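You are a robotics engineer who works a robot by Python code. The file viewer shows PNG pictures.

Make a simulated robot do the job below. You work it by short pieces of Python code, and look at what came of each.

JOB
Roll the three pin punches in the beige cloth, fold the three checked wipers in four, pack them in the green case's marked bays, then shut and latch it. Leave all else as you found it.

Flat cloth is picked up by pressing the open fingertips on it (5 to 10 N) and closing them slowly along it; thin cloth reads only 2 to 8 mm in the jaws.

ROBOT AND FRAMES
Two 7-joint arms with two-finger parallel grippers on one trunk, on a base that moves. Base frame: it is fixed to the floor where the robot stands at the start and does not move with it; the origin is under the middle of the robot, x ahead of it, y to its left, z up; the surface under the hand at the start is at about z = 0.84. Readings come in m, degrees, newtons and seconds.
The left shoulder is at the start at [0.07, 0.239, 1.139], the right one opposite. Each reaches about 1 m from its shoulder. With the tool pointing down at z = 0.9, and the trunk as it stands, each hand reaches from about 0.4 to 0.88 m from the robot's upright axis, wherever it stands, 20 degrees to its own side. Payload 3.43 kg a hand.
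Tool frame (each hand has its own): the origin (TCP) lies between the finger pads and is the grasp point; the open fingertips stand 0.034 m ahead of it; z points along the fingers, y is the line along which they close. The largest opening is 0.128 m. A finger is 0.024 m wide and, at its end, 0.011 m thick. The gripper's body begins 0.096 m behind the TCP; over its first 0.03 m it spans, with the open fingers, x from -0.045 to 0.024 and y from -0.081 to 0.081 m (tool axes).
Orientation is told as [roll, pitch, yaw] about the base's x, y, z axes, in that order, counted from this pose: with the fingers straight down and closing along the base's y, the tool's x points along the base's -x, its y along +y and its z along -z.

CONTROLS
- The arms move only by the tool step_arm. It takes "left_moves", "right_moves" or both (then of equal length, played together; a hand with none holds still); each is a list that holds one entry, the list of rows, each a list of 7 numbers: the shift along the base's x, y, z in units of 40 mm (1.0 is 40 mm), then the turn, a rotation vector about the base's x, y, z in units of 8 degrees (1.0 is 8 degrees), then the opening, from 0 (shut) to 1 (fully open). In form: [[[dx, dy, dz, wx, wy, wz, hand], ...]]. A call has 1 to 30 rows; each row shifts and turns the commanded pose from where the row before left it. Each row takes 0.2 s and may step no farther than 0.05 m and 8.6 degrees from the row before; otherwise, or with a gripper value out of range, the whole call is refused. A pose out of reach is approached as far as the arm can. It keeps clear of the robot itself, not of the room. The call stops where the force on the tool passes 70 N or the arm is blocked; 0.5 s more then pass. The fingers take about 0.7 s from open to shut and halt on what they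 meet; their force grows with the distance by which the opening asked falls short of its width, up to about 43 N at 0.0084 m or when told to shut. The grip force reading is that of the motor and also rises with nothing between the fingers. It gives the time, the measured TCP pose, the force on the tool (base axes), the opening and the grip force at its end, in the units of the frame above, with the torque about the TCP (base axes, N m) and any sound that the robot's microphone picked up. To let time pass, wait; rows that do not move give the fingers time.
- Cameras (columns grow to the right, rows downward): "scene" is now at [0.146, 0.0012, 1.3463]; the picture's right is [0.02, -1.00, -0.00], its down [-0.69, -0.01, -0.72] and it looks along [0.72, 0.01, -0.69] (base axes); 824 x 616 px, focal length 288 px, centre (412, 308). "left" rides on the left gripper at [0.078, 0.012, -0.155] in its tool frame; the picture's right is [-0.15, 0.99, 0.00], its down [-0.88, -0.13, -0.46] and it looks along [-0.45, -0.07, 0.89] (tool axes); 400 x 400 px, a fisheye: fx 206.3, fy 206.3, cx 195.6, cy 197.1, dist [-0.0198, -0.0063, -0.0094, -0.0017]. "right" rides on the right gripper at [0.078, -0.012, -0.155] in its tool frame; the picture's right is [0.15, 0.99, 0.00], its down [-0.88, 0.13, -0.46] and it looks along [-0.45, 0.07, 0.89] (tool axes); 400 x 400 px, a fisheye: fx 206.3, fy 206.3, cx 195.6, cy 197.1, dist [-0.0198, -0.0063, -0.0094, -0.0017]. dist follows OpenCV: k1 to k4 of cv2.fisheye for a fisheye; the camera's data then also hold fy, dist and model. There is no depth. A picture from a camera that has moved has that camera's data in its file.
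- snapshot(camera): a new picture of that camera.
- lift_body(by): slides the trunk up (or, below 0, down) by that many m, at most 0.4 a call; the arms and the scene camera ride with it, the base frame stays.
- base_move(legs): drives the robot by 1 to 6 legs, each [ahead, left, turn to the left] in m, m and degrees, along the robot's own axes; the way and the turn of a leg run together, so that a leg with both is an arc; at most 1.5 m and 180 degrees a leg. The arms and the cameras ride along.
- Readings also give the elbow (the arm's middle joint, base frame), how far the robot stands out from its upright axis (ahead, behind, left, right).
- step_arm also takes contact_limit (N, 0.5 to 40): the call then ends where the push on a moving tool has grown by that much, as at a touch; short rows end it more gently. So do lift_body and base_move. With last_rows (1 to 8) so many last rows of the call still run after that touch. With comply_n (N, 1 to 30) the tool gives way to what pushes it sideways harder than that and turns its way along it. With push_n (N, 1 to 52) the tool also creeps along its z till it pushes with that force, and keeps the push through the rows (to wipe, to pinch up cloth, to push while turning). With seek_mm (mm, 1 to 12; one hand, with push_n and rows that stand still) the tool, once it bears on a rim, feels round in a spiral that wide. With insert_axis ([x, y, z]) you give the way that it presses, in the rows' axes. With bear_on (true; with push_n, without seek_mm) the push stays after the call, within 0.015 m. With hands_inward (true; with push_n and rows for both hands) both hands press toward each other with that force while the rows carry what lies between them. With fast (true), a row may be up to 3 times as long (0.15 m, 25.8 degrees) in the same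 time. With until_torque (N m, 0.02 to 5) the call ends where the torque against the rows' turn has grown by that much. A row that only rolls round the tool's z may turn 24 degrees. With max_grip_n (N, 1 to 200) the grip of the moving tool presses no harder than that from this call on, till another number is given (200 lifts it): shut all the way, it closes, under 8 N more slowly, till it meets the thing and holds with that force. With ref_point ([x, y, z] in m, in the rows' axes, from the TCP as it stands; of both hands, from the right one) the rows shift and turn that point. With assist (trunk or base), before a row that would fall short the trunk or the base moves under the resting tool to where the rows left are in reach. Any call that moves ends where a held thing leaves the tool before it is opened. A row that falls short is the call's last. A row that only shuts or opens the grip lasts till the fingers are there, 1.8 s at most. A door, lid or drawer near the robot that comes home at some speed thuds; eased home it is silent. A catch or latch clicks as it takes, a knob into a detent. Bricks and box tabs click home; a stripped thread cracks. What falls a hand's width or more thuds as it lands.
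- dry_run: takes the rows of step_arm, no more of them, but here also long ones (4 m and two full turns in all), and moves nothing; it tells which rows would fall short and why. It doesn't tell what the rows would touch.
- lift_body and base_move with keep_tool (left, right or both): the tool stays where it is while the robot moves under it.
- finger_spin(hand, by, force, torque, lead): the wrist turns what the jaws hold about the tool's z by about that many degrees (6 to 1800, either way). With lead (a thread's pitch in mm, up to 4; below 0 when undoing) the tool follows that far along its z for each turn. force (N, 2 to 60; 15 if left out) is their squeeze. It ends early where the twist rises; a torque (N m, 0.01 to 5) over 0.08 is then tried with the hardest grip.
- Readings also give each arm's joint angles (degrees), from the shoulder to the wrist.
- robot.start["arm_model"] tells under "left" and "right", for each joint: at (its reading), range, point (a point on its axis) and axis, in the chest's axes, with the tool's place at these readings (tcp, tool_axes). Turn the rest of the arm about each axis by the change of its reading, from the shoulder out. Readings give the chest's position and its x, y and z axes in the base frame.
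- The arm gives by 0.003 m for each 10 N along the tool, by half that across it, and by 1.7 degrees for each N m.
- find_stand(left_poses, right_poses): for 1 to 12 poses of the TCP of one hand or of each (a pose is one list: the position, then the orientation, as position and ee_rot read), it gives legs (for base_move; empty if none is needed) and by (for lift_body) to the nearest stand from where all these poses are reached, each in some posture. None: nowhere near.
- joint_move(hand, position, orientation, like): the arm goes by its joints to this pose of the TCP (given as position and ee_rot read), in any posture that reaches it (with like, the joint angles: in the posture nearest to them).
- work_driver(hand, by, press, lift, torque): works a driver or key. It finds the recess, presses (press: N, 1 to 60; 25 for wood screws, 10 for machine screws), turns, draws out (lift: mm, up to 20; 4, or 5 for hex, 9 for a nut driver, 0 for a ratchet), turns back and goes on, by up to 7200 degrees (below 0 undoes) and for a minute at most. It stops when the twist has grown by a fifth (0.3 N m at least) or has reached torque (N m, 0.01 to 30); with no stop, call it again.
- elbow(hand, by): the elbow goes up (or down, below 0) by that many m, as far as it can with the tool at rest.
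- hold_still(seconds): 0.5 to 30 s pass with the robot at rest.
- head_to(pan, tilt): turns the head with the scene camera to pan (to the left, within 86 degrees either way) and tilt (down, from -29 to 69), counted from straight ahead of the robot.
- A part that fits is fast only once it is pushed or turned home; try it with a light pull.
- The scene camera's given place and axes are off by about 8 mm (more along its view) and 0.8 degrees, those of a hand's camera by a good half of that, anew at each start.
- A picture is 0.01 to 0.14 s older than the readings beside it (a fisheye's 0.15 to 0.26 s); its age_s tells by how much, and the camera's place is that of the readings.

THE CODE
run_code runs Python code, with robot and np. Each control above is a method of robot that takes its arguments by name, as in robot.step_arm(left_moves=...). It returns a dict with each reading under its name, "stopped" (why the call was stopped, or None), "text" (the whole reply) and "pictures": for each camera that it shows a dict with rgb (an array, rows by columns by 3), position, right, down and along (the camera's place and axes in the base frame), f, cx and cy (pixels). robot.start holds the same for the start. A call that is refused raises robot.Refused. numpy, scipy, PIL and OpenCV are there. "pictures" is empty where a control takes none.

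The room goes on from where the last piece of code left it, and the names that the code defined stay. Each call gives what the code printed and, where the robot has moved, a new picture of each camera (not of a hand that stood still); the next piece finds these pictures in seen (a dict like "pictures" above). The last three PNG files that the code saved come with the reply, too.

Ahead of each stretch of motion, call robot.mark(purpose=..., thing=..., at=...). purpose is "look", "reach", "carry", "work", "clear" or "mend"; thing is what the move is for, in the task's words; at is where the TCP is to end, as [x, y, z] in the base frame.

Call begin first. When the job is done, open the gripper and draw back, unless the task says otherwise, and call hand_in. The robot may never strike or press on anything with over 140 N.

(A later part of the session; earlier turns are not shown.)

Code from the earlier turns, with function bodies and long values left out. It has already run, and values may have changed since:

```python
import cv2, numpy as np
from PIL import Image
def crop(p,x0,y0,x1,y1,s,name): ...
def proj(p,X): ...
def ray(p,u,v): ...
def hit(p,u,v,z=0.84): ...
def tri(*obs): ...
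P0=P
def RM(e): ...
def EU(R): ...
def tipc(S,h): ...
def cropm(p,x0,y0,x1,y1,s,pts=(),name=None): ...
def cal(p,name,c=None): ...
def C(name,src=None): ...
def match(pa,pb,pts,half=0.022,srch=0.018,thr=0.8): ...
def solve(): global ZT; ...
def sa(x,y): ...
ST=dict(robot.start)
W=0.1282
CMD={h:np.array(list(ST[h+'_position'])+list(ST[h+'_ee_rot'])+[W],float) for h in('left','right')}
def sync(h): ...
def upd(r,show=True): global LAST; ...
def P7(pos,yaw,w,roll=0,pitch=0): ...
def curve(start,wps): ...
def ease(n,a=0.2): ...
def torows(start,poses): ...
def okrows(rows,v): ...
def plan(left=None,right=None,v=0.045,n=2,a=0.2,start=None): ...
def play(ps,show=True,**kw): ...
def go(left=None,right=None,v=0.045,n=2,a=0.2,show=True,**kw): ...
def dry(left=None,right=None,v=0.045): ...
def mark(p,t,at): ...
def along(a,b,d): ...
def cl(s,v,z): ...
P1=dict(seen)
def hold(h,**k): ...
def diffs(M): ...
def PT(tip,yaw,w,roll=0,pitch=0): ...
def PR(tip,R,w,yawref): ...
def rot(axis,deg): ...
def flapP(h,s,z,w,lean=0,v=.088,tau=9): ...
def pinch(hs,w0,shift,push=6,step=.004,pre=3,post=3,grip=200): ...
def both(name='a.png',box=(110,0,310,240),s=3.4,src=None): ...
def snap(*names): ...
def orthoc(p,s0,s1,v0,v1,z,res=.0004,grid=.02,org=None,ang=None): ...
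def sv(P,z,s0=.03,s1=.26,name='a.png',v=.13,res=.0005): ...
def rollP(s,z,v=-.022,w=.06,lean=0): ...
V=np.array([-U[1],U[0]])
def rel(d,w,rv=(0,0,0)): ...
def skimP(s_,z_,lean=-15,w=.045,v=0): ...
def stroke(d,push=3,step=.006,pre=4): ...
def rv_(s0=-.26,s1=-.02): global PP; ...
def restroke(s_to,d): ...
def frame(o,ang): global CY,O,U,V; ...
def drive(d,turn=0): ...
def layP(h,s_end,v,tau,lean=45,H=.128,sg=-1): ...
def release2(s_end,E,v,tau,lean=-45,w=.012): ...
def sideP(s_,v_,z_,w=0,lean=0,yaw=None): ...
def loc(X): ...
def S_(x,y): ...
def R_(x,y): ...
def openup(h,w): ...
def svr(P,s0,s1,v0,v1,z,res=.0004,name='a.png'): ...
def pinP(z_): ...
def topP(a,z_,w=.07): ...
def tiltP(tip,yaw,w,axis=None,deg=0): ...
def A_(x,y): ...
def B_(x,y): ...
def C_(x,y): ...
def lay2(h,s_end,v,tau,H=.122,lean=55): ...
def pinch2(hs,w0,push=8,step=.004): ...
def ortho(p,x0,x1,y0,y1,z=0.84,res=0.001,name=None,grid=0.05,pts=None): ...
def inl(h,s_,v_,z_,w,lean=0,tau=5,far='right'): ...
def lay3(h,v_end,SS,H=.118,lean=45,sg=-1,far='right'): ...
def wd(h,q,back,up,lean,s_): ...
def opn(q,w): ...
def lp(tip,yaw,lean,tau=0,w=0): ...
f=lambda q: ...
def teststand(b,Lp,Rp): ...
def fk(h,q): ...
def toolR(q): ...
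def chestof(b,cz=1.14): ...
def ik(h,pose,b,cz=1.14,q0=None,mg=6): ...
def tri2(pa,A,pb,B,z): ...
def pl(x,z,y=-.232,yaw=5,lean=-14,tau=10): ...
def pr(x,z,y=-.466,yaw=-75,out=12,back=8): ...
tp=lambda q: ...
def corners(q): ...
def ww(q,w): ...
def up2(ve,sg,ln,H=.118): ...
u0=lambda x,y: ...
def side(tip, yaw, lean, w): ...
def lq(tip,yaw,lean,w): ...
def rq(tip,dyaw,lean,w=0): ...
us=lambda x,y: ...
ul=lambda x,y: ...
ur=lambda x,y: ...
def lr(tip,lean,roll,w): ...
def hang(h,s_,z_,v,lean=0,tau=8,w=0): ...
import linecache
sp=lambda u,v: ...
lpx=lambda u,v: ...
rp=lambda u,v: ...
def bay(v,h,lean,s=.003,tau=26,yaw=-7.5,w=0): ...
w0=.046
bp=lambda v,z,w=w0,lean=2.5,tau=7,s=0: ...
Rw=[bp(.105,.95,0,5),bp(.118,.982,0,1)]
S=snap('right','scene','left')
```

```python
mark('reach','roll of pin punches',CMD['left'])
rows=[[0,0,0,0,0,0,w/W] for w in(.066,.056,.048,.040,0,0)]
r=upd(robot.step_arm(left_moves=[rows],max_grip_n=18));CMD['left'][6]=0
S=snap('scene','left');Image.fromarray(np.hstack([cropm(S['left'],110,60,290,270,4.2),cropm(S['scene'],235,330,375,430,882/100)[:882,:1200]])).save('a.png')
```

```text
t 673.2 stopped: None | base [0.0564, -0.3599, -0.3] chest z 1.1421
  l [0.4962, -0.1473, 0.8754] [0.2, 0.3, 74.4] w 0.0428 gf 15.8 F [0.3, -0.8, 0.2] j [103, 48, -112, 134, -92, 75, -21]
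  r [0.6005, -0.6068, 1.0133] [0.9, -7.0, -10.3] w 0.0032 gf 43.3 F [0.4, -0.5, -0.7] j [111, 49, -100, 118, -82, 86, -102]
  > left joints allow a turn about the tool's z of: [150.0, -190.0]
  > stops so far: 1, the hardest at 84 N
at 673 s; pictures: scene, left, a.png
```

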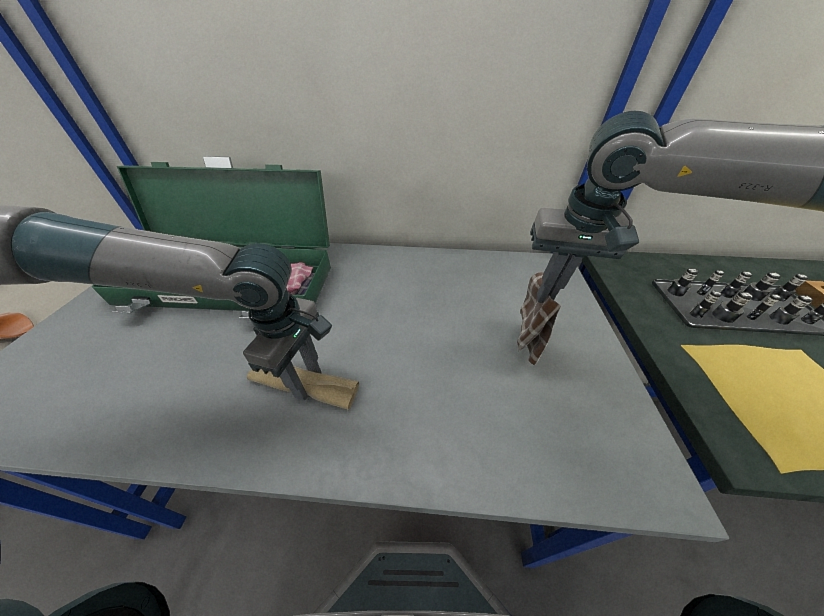

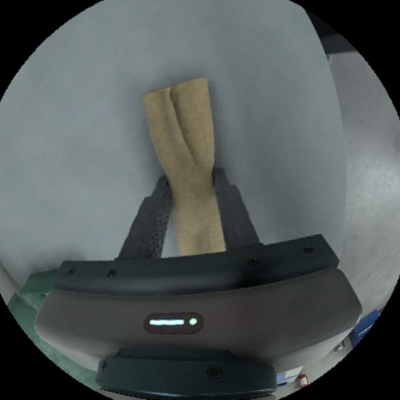

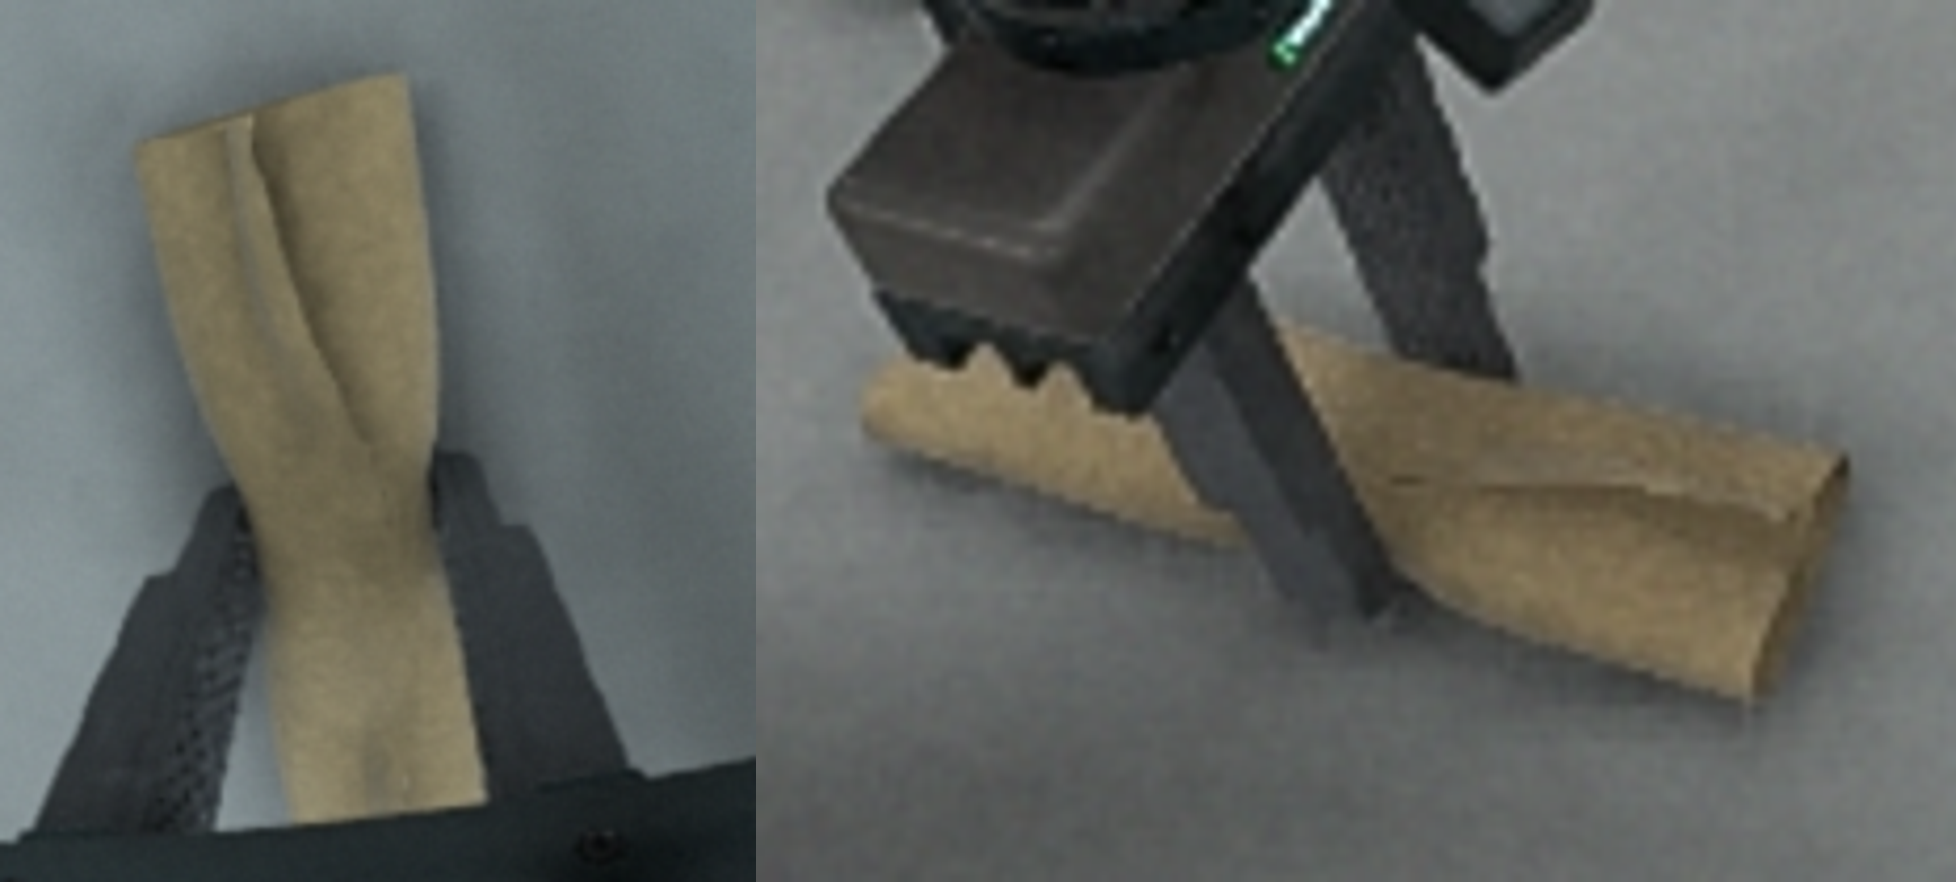

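```python
mark('carry','roll of pin punches',hold('left',dz=.032))
go(left=[hold('left',dz=.032)],v=.01,a=.3)
S=snap('scene','left');Image.fromarray(np.hstack([cropm(S['left'],110,60,290,270,4.2),cropm(S['scene'],225,320,365,420,882/100)[:882,:1200]])).save('a.png')
```

```text
t 674.7 stopped: stopped in row 5 (left hand): the held thing left the tool; the commanded pose is now the measured one | base [0.0564, -0.3599, -0.3] chest z 1.1421
  l [0.4963, -0.1477, 0.9085] [0.2, 0.5, 74.3] w 0.0194 gf 0.0 F [0.8, -0.8, -0.2] j [106, 48, -109, 134, -87, 77, -22]
  r [0.6004, -0.6069, 1.0133] [0.9, -7.0, -10.3] w 0.0032 gf 43.0 F [0.6, -0.8, -0.4] j [111, 49, -100, 118, -82, 86, -102]
  > left joints allow a turn about the tool's z of: [150.0, -190.0]
  > stops so far: 1, the hardest at 84 N
  > stopped in row 5 (left hand): the held thing left the tool; the commanded pose is now the measured one
  ! left off by [-0.0007  0.0003 -0.003 ] 0.6
at 675 s; pictures: scene, left, a.png
```

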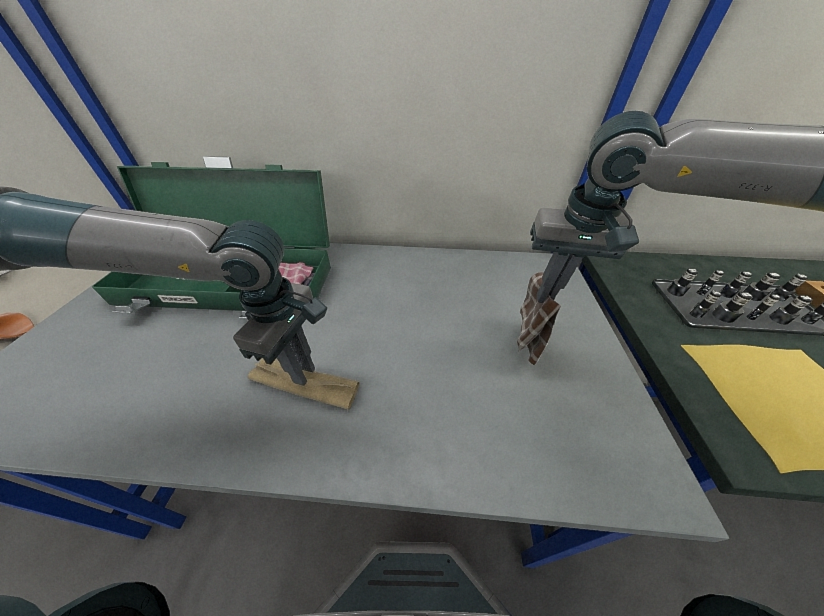

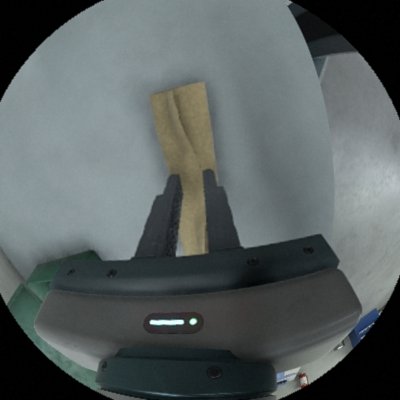

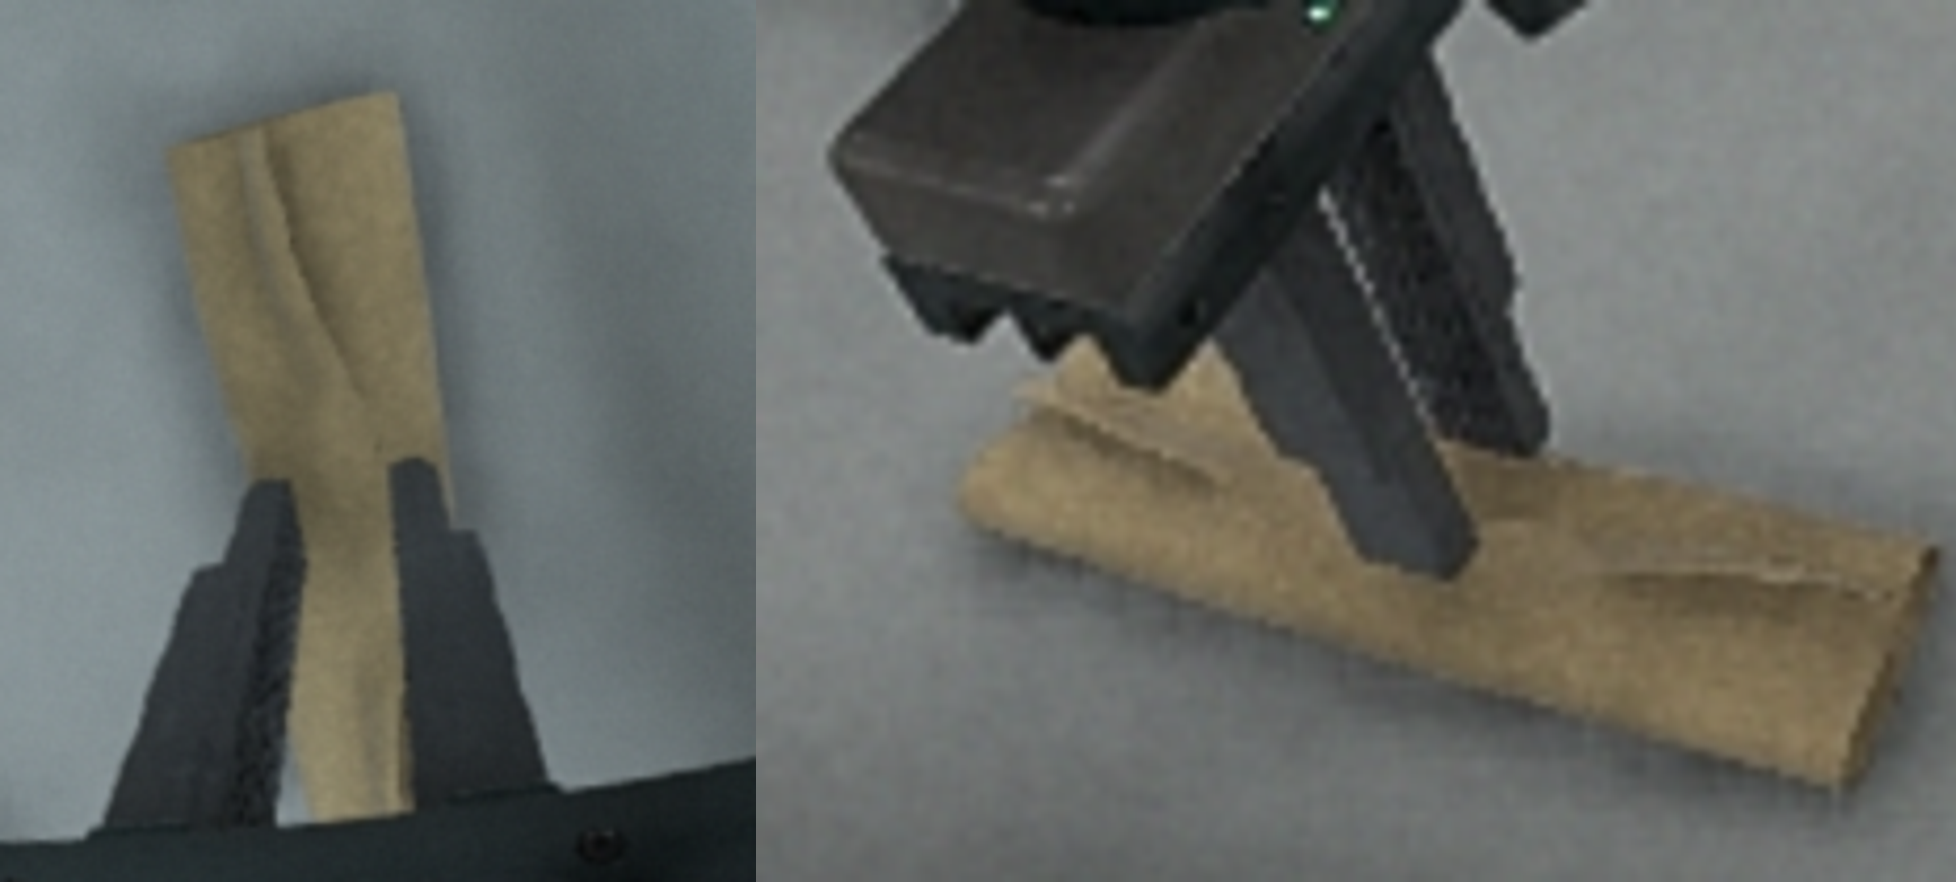

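```python
lc=C('left',S);sc=C('scene',S)
Image.fromarray(np.vstack([ortho(q,.42,.58,-.29,.02,z=.85,res=.0003,grid=.02,pts=[(.497,-.147)]) for q in(lc,sc)])).save('a.png')
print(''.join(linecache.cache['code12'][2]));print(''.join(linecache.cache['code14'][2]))
s0=C('scene',P0);l0=C('left',P0);r0=C('right',P0)
Image.fromarray(np.hstack([ortho(C('right',P1),.62,.86,-.40,-.10,z=.845,res=.0003,grid=.02)])).save('b.png')
```

```text
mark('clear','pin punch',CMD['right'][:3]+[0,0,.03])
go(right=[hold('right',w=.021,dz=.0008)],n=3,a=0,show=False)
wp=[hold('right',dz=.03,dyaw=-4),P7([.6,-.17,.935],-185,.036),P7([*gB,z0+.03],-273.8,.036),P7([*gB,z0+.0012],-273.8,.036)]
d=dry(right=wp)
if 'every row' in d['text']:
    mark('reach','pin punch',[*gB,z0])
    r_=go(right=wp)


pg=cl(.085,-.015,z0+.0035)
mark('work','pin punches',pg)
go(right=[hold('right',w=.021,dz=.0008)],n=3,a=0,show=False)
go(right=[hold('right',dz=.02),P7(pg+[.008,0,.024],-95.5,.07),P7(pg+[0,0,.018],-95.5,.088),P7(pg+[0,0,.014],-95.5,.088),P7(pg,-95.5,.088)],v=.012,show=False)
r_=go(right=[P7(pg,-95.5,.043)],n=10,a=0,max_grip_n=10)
at 675 s; pictures: a.png, b.png
```

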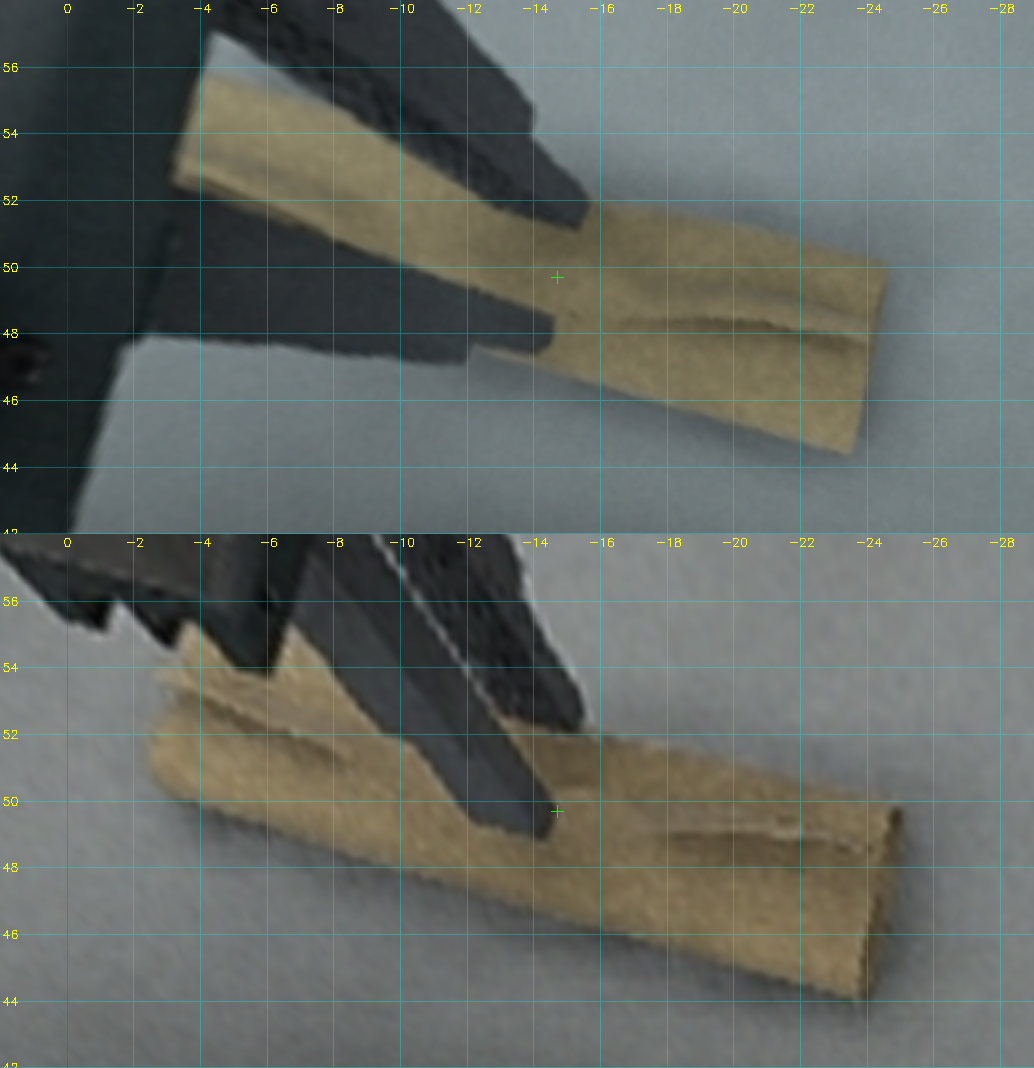

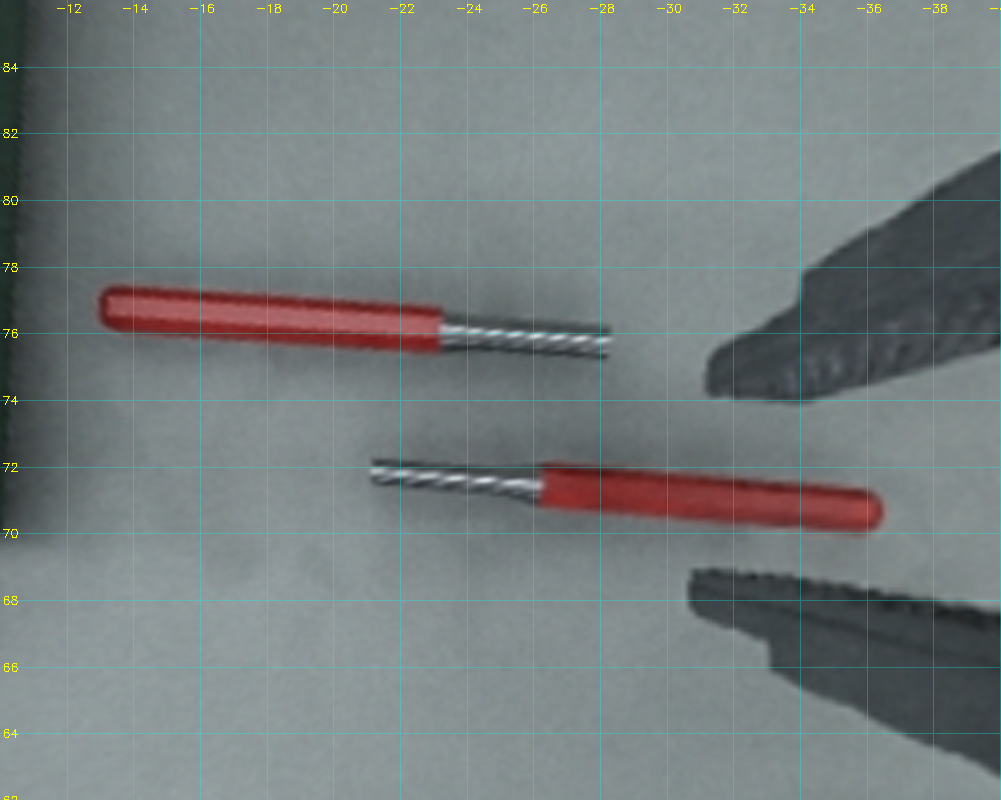

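```python
gp=[.4965,-.149]
mark('mend','roll of pin punches',[*gp,.874])
go(left=[P7([*gp,.909],74.5,.072),P7([*gp,.897],74.5,.078),P7([*gp,.8815],74.5,.078)],v=.015,n=6,a=0,show=False)
rows=[[0,0,0,0,0,0,w/W] for w in(.064,.054,.046,.038,.03,0)]
r=upd(robot.step_arm(left_moves=[rows],max_grip_n=200));CMD['left'][6]=0
r=go(left=[hold('left',dz=-.0055)],n=4,a=0)
S=snap('scene','left');Image.fromarray(np.hstack([cropm(S['left'],110,60,290,270,4.2),cropm(S['scene'],235,330,375,430,882/100)[:882,:1200]])).save('a.png')
```

```text
t 678.8 stopped: None | base [0.0564, -0.3599, -0.3] chest z 1.1421
  l [0.4965, -0.1491, 0.8812] [0.2, -0.2, 74.4] w 0.0292 gf 42.8 F [0.4, -1.7, -0.5] j [103, 48, -110, 134, -91, 76, -20]
  r [0.6004, -0.6069, 1.0133] [0.9, -7.0, -10.3] w 0.0032 gf 42.5 F [0.5, -0.5, -0.6] j [111, 49, -100, 118, -82, 86, -102]
  > left joints allow a turn about the tool's z of: [150.0, -190.0]
  > stops so far: 1, the hardest at 84 N
t 679.8 stopped: None | base [0.0564, -0.3598, -0.3] chest z 1.1423
  l [0.4963, -0.1495, 0.8796] [0.1, -0.2, 74.4] w 0.0292 gf 42.2 F [-1.0, -0.5, 8.5] j [103, 48, -111, 134, -92, 76, -20]
  r [0.6, -0.607, 1.0135] [0.9, -7.1, -10.3] w 0.0032 gf 43.1 F [0.3, -0.8, -0.4] j [111, 49, -100, 118, -82, 86, -102]
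  > left joints allow a turn about the tool's z of: [150.0, -190.0]
  > stops so far: 1, the hardest at 84 N
  ! left off by [-0.0002 -0.0005  0.0036] 0.2
at 680 s; pictures: scene, left, a.png
```

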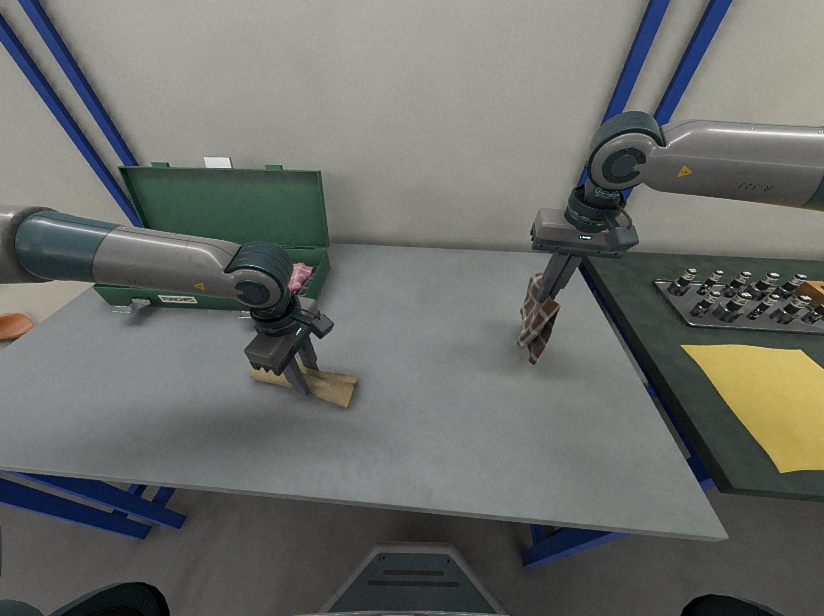

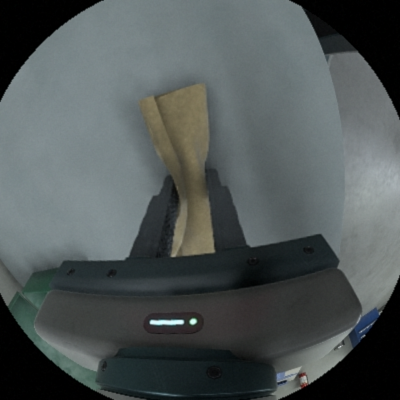

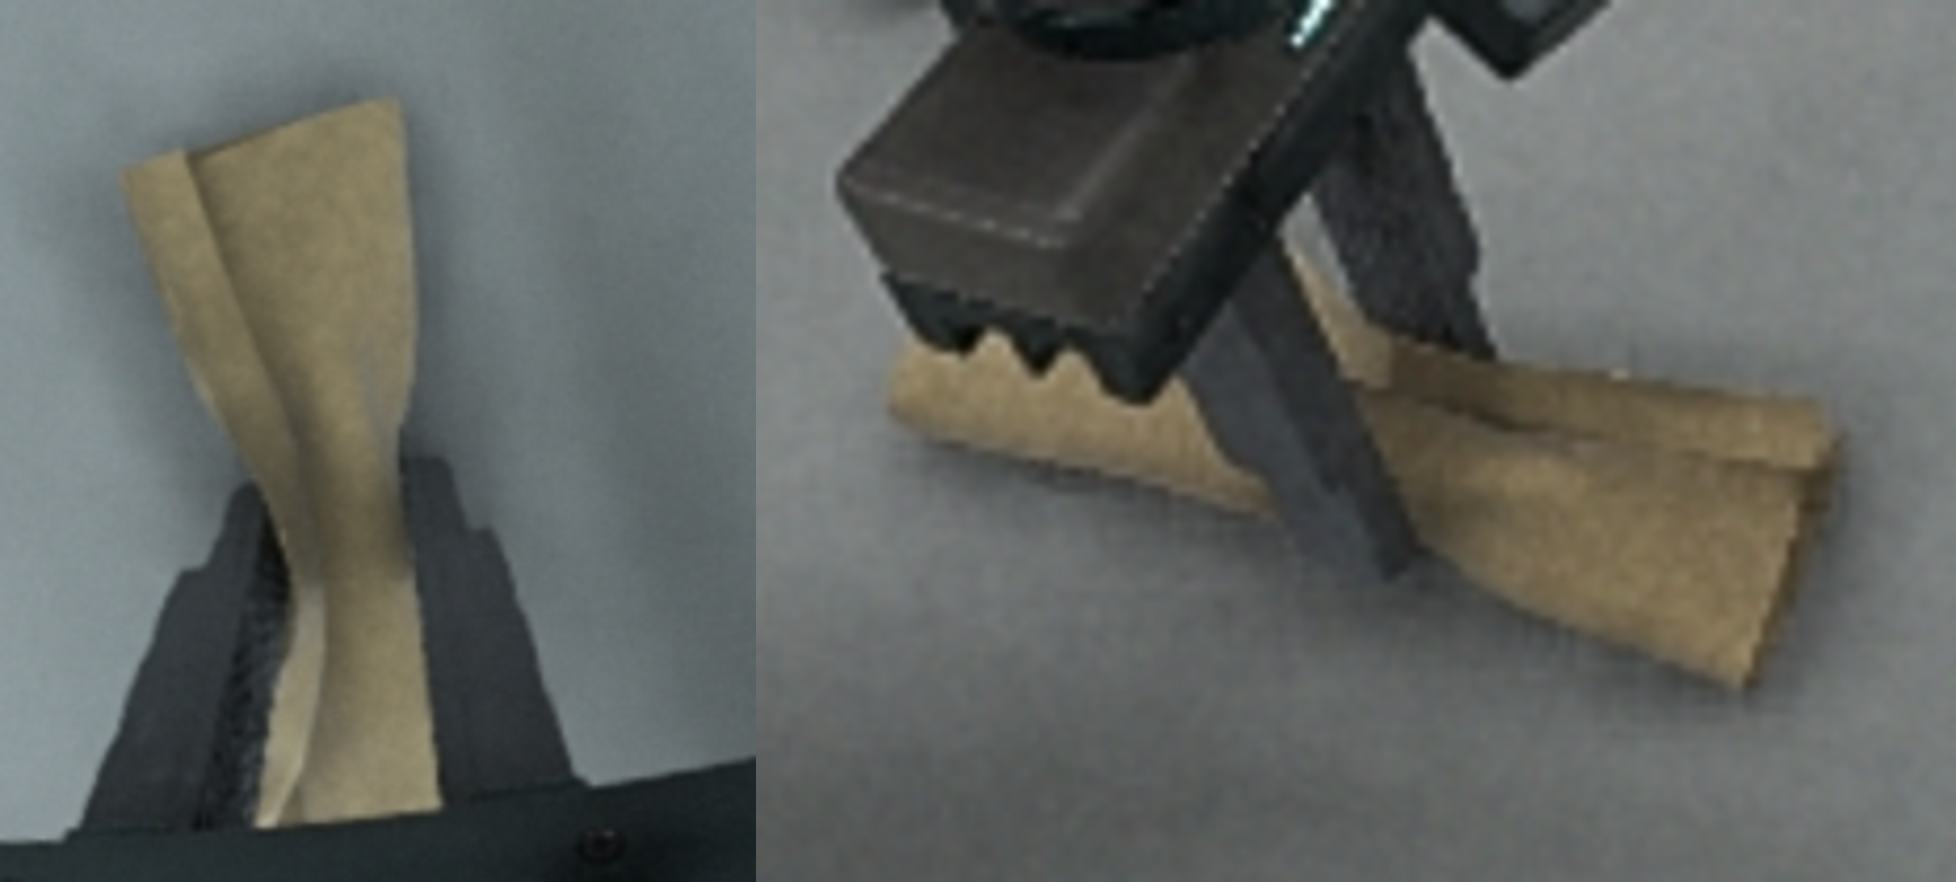

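```python
rows=[[0,0,0,0,0,0,.0355/W],[0,0,-.0018/.04,0,0,0,.0355/W],[0,0,0,0,0,0,.0355/W]]
r=upd(robot.step_arm(left_moves=[rows]));CMD['left'][2]-=.0018
r=upd(robot.step_arm(left_moves=[[[0,0,0,0,0,0,0]]*2]))
mark('carry','roll of pin punches',hold('left',dz=.022))
go(left=[hold('left',dz=.022)],v=.006,a=.3)
S=snap('scene','left');Image.fromarray(np.hstack([cropm(S['left'],110,60,290,270,4.2),cropm(S['scene'],230,325,370,425,882/100)[:882,:1200]])).save('a.png')
```

```text
t 681.4 stopped: None | base [0.0564, -0.3599, -0.3] chest z 1.1422
  l [0.4963, -0.15, 0.8764] [0.2, -0.2, 74.3] w 0.0353 gf 0.5 F [0.2, -0.9, 4.9] j [102, 48, -111, 134, -92, 76, -20]
  r [0.6001, -0.607, 1.0136] [0.9, -7.1, -10.3] w 0.0032 gf 43.1 F [0.4, -0.4, -0.1] j [111, 49, -100, 118, -82, 86, -102]
  > left joints allow a turn about the tool's z of: [150.0, -190.0]
  > stops so far: 1, the hardest at 84 N
t 682.2 stopped: None | base [0.0564, -0.3599, -0.3] chest z 1.1421
  l [0.4964, -0.1495, 0.8766] [-0.1, 0.0, 74.3] w 0.0295 gf 43.2 F [0.0, -1.3, 7.7] j [102, 48, -110, 134, -92, 76, -20]
  r [0.6001, -0.6072, 1.0133] [0.9, -7.0, -10.3] w 0.0032 gf 43.5 F [0.3, -0.3, -0.1] j [111, 49, -100, 118, -82, 86, -102]
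  > left joints allow a turn about the tool's z of: [150.0, -190.0]
  > stops so far: 1, the hardest at 84 N
t 683.8 stopped: None | base [0.0564, -0.3599, -0.3] chest z 1.1421
  l [0.4967, -0.1493, 0.8957] [0.1, 0.1, 74.5] w 0.0158 gf 43.2 F [0.9, -0.5, -2.9] j [104, 48, -109, 134, -89, 77, -21]
  r [0.6005, -0.6067, 1.0135] [0.9, -7.0, -10.3] w 0.0032 gf 42.9 F [0.2, 0.2, -0.3] j [111, 49, -100, 118, -82, 86, -102]
  > left joints allow a turn about the tool's z of: [150.0, -190.0]
  > stops so far: 1, the hardest at 84 N
at 684 s; pictures: scene, left, a.png
```

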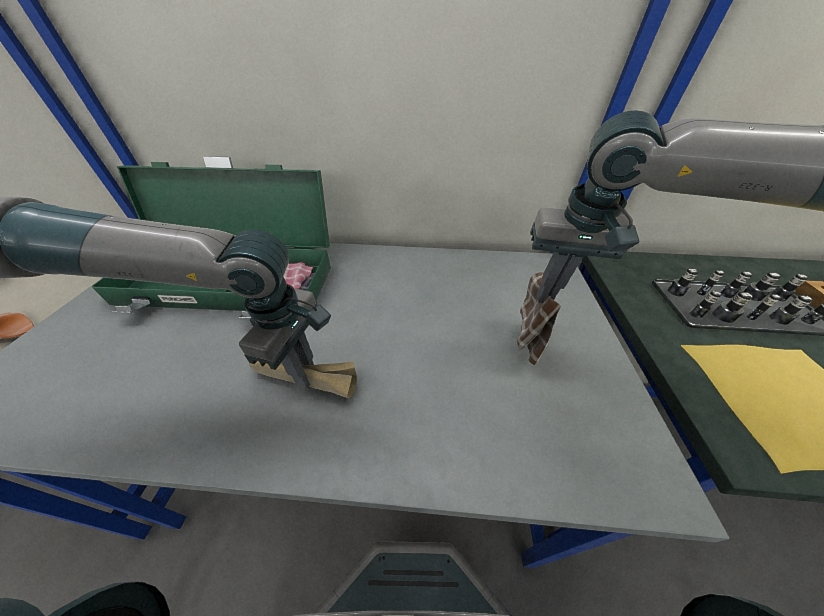

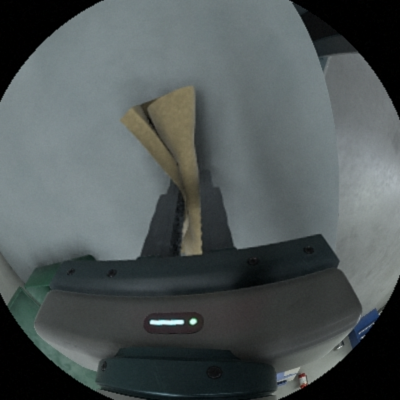

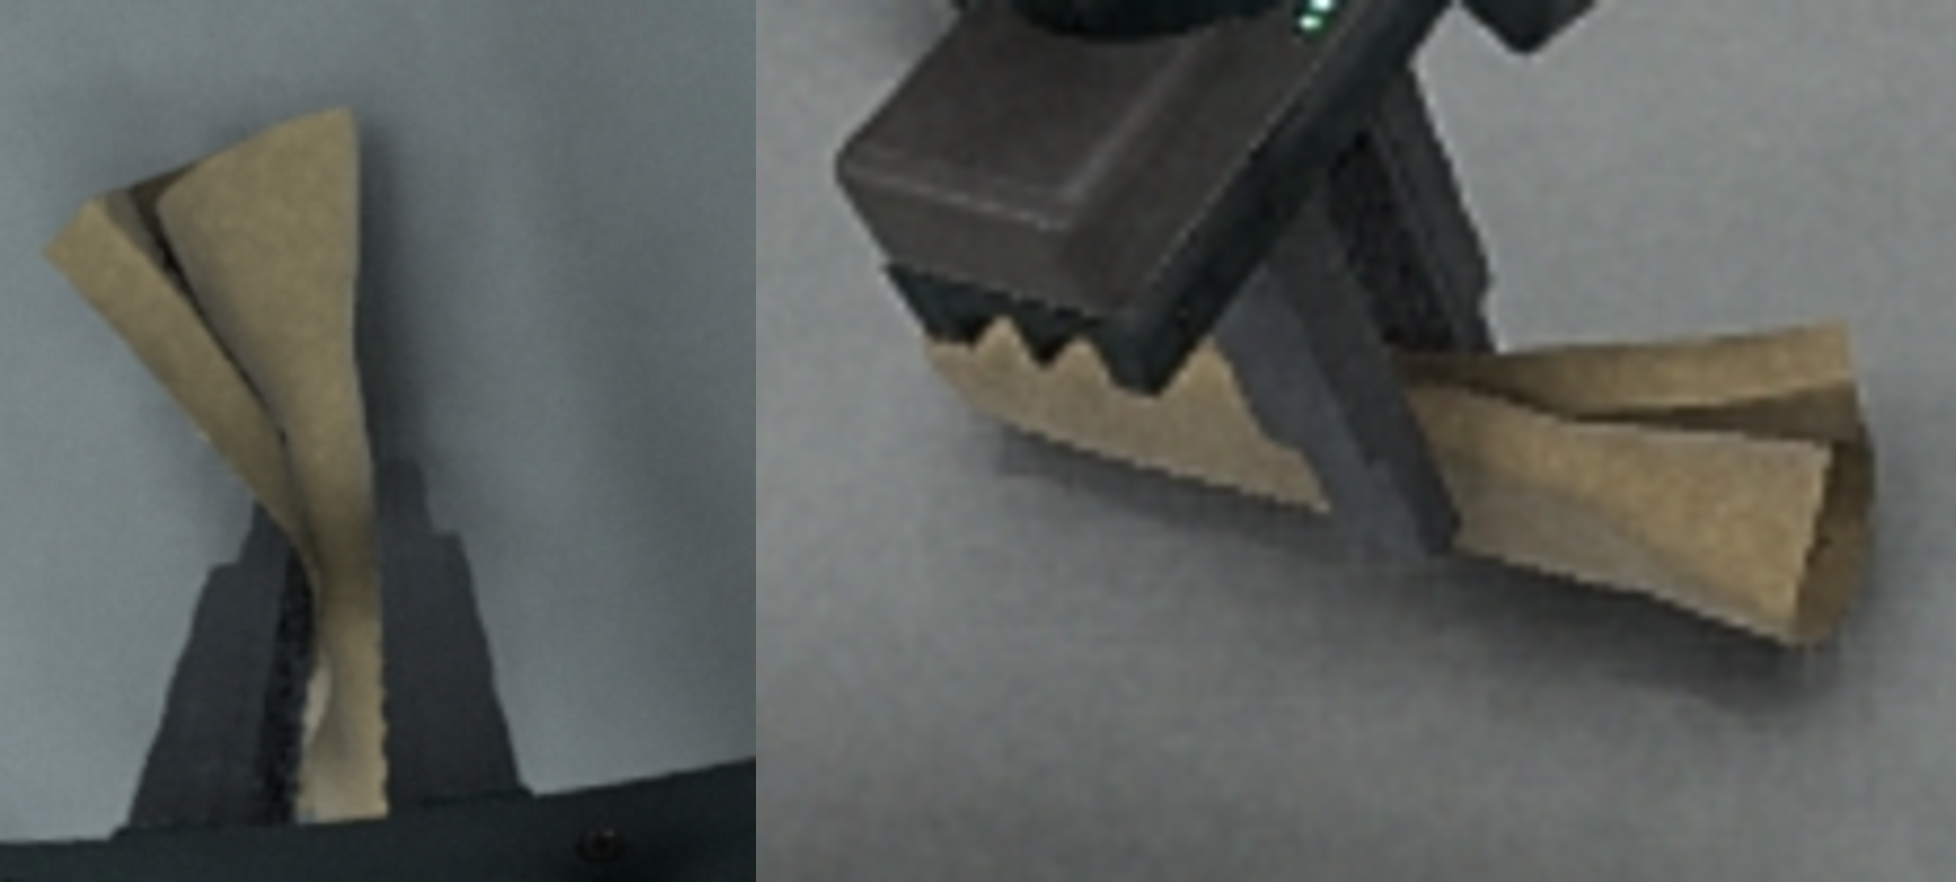

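```python
sc=C('scene',S)
print('front edge',hit(sc,0,469),hit(sc,200,485),hit(sc,729,539))
cropm(S['scene'],0,430,824,616,2.2,name='a.png')
s0=C('scene',P0)
cropm(P0['scene'],0,330,824,616,2.2,name='b.png')
for u,v in[(150,535),(185,525),(35,503),(525,560)]: print((u,v),np.round(hit(sc,u,v,0),3),np.round(hit(sc,u,v,.1),3))
print('base front',hit(sc,412,543,.3),hit(sc,412,543,.2),robot.start['stands out'],ST['stands out'])
```

```text
front edge [0.33805368 0.30546442 0.84      ] [ 0.31854704 -0.02735006  0.84      ] [ 0.25941436 -0.80008729  0.84      ]
(150, 535) [0.368 0.611 0.   ] [0.354 0.539 0.1  ]
(185, 525) [0.399 0.499 0.   ] [0.383 0.436 0.1  ]
(35, 503) [0.463 1.13  0.   ] [0.443 1.02  0.1  ]
(525, 560) [ 0.31 -0.76  0.  ] [ 0.301 -0.73   0.1  ]
base front [ 0.31668266 -0.35876693  0.3       ] [ 0.32882871 -0.35901832  0.2       ] [0.74, 0.3, 0.55, 0.6] [0.58, 0.3, 0.62, 0.62]
at 684 s; pictures: a.png, b.png
```

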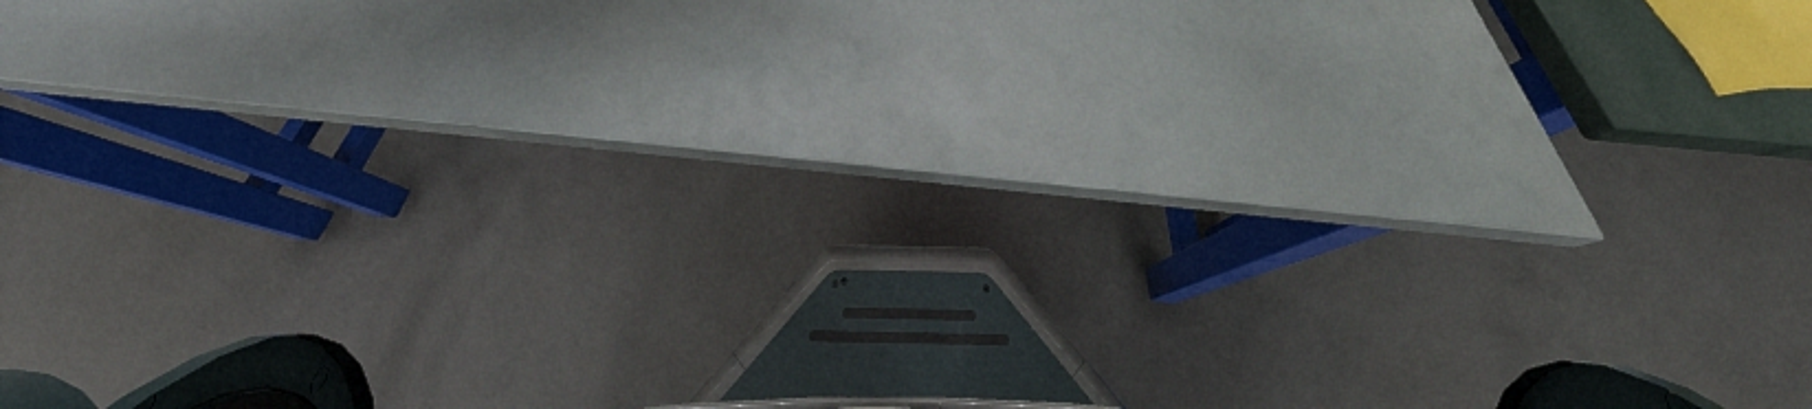

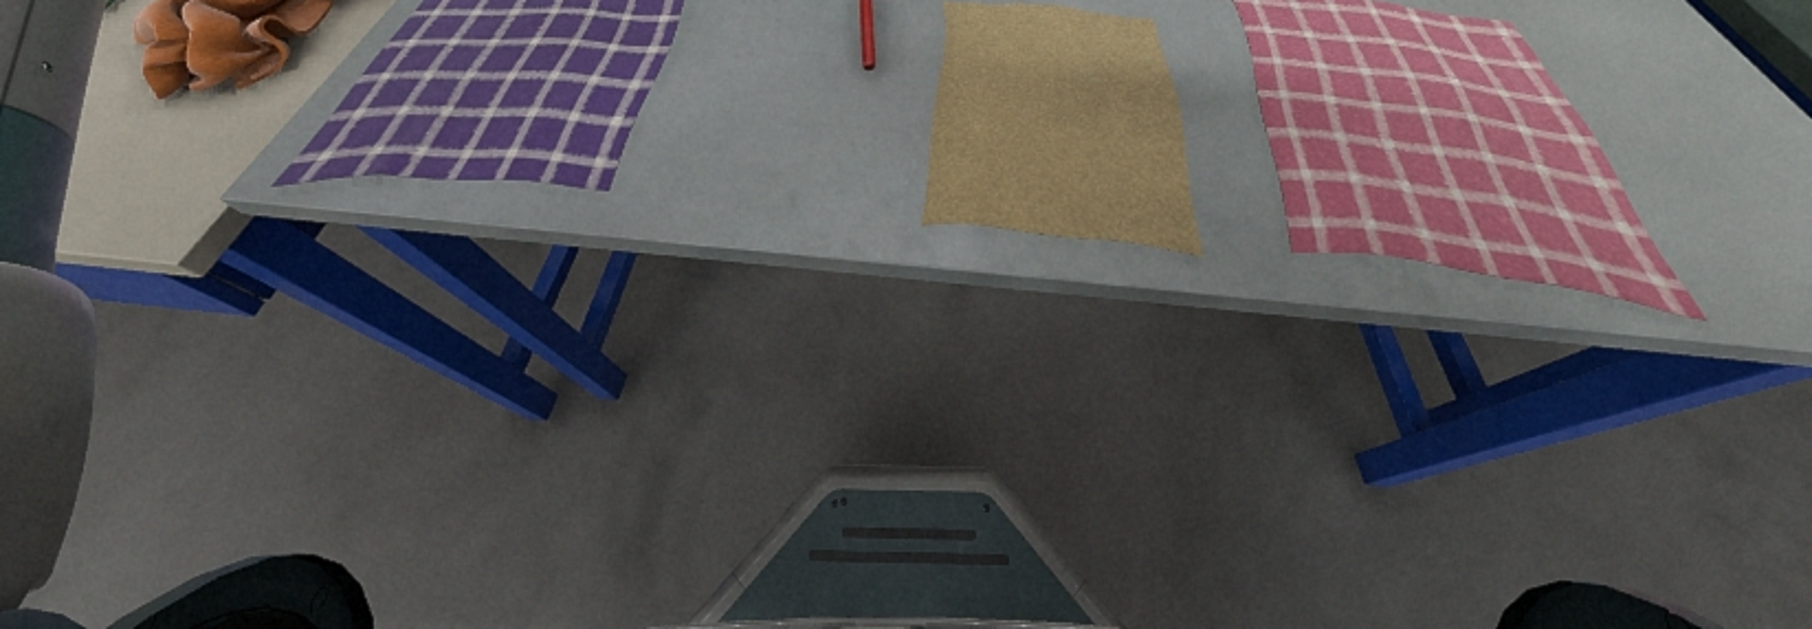

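```python
mark('carry','roll of pin punches',[.57,.27,.975])
go(left=[P7([.505,-.149,.94],78,0),P7([.525,-.155,.978],87.4,0)],right=[lp([.615,-.612,1.012],-5,0,8)],v=.022,a=.3,show=False)
r=drive([.044,.43,0],0)
S=snap('scene','left','right');both('a.png',(80,40,320,270),3.6,S);cropm(S['scene'],230,140,560,350,4.5,name='b.png');
```

```text
t 689.2 stopped: None | base [0.0988, 0.0691, -0.5] chest z 1.1419
  l [0.5689, 0.2747, 0.977] [-0.1, -0.1, 87.3] w 0.0158 gf 43.0 F [-0.4, -1.0, -3.1] j [112, 46, -105, 128, -77, 82, -14]
  r [0.6546, -0.1814, 1.0431] [-0.1, -7.9, -5.2] w 0.0032 gf 43.0 F [0.0, -0.2, -0.5] j [113, 48, -99, 115, -80, 89, -110]
  > stops so far: 1, the hardest at 84 N
at 689 s; pictures: scene, right, left, a.png, b.png
```

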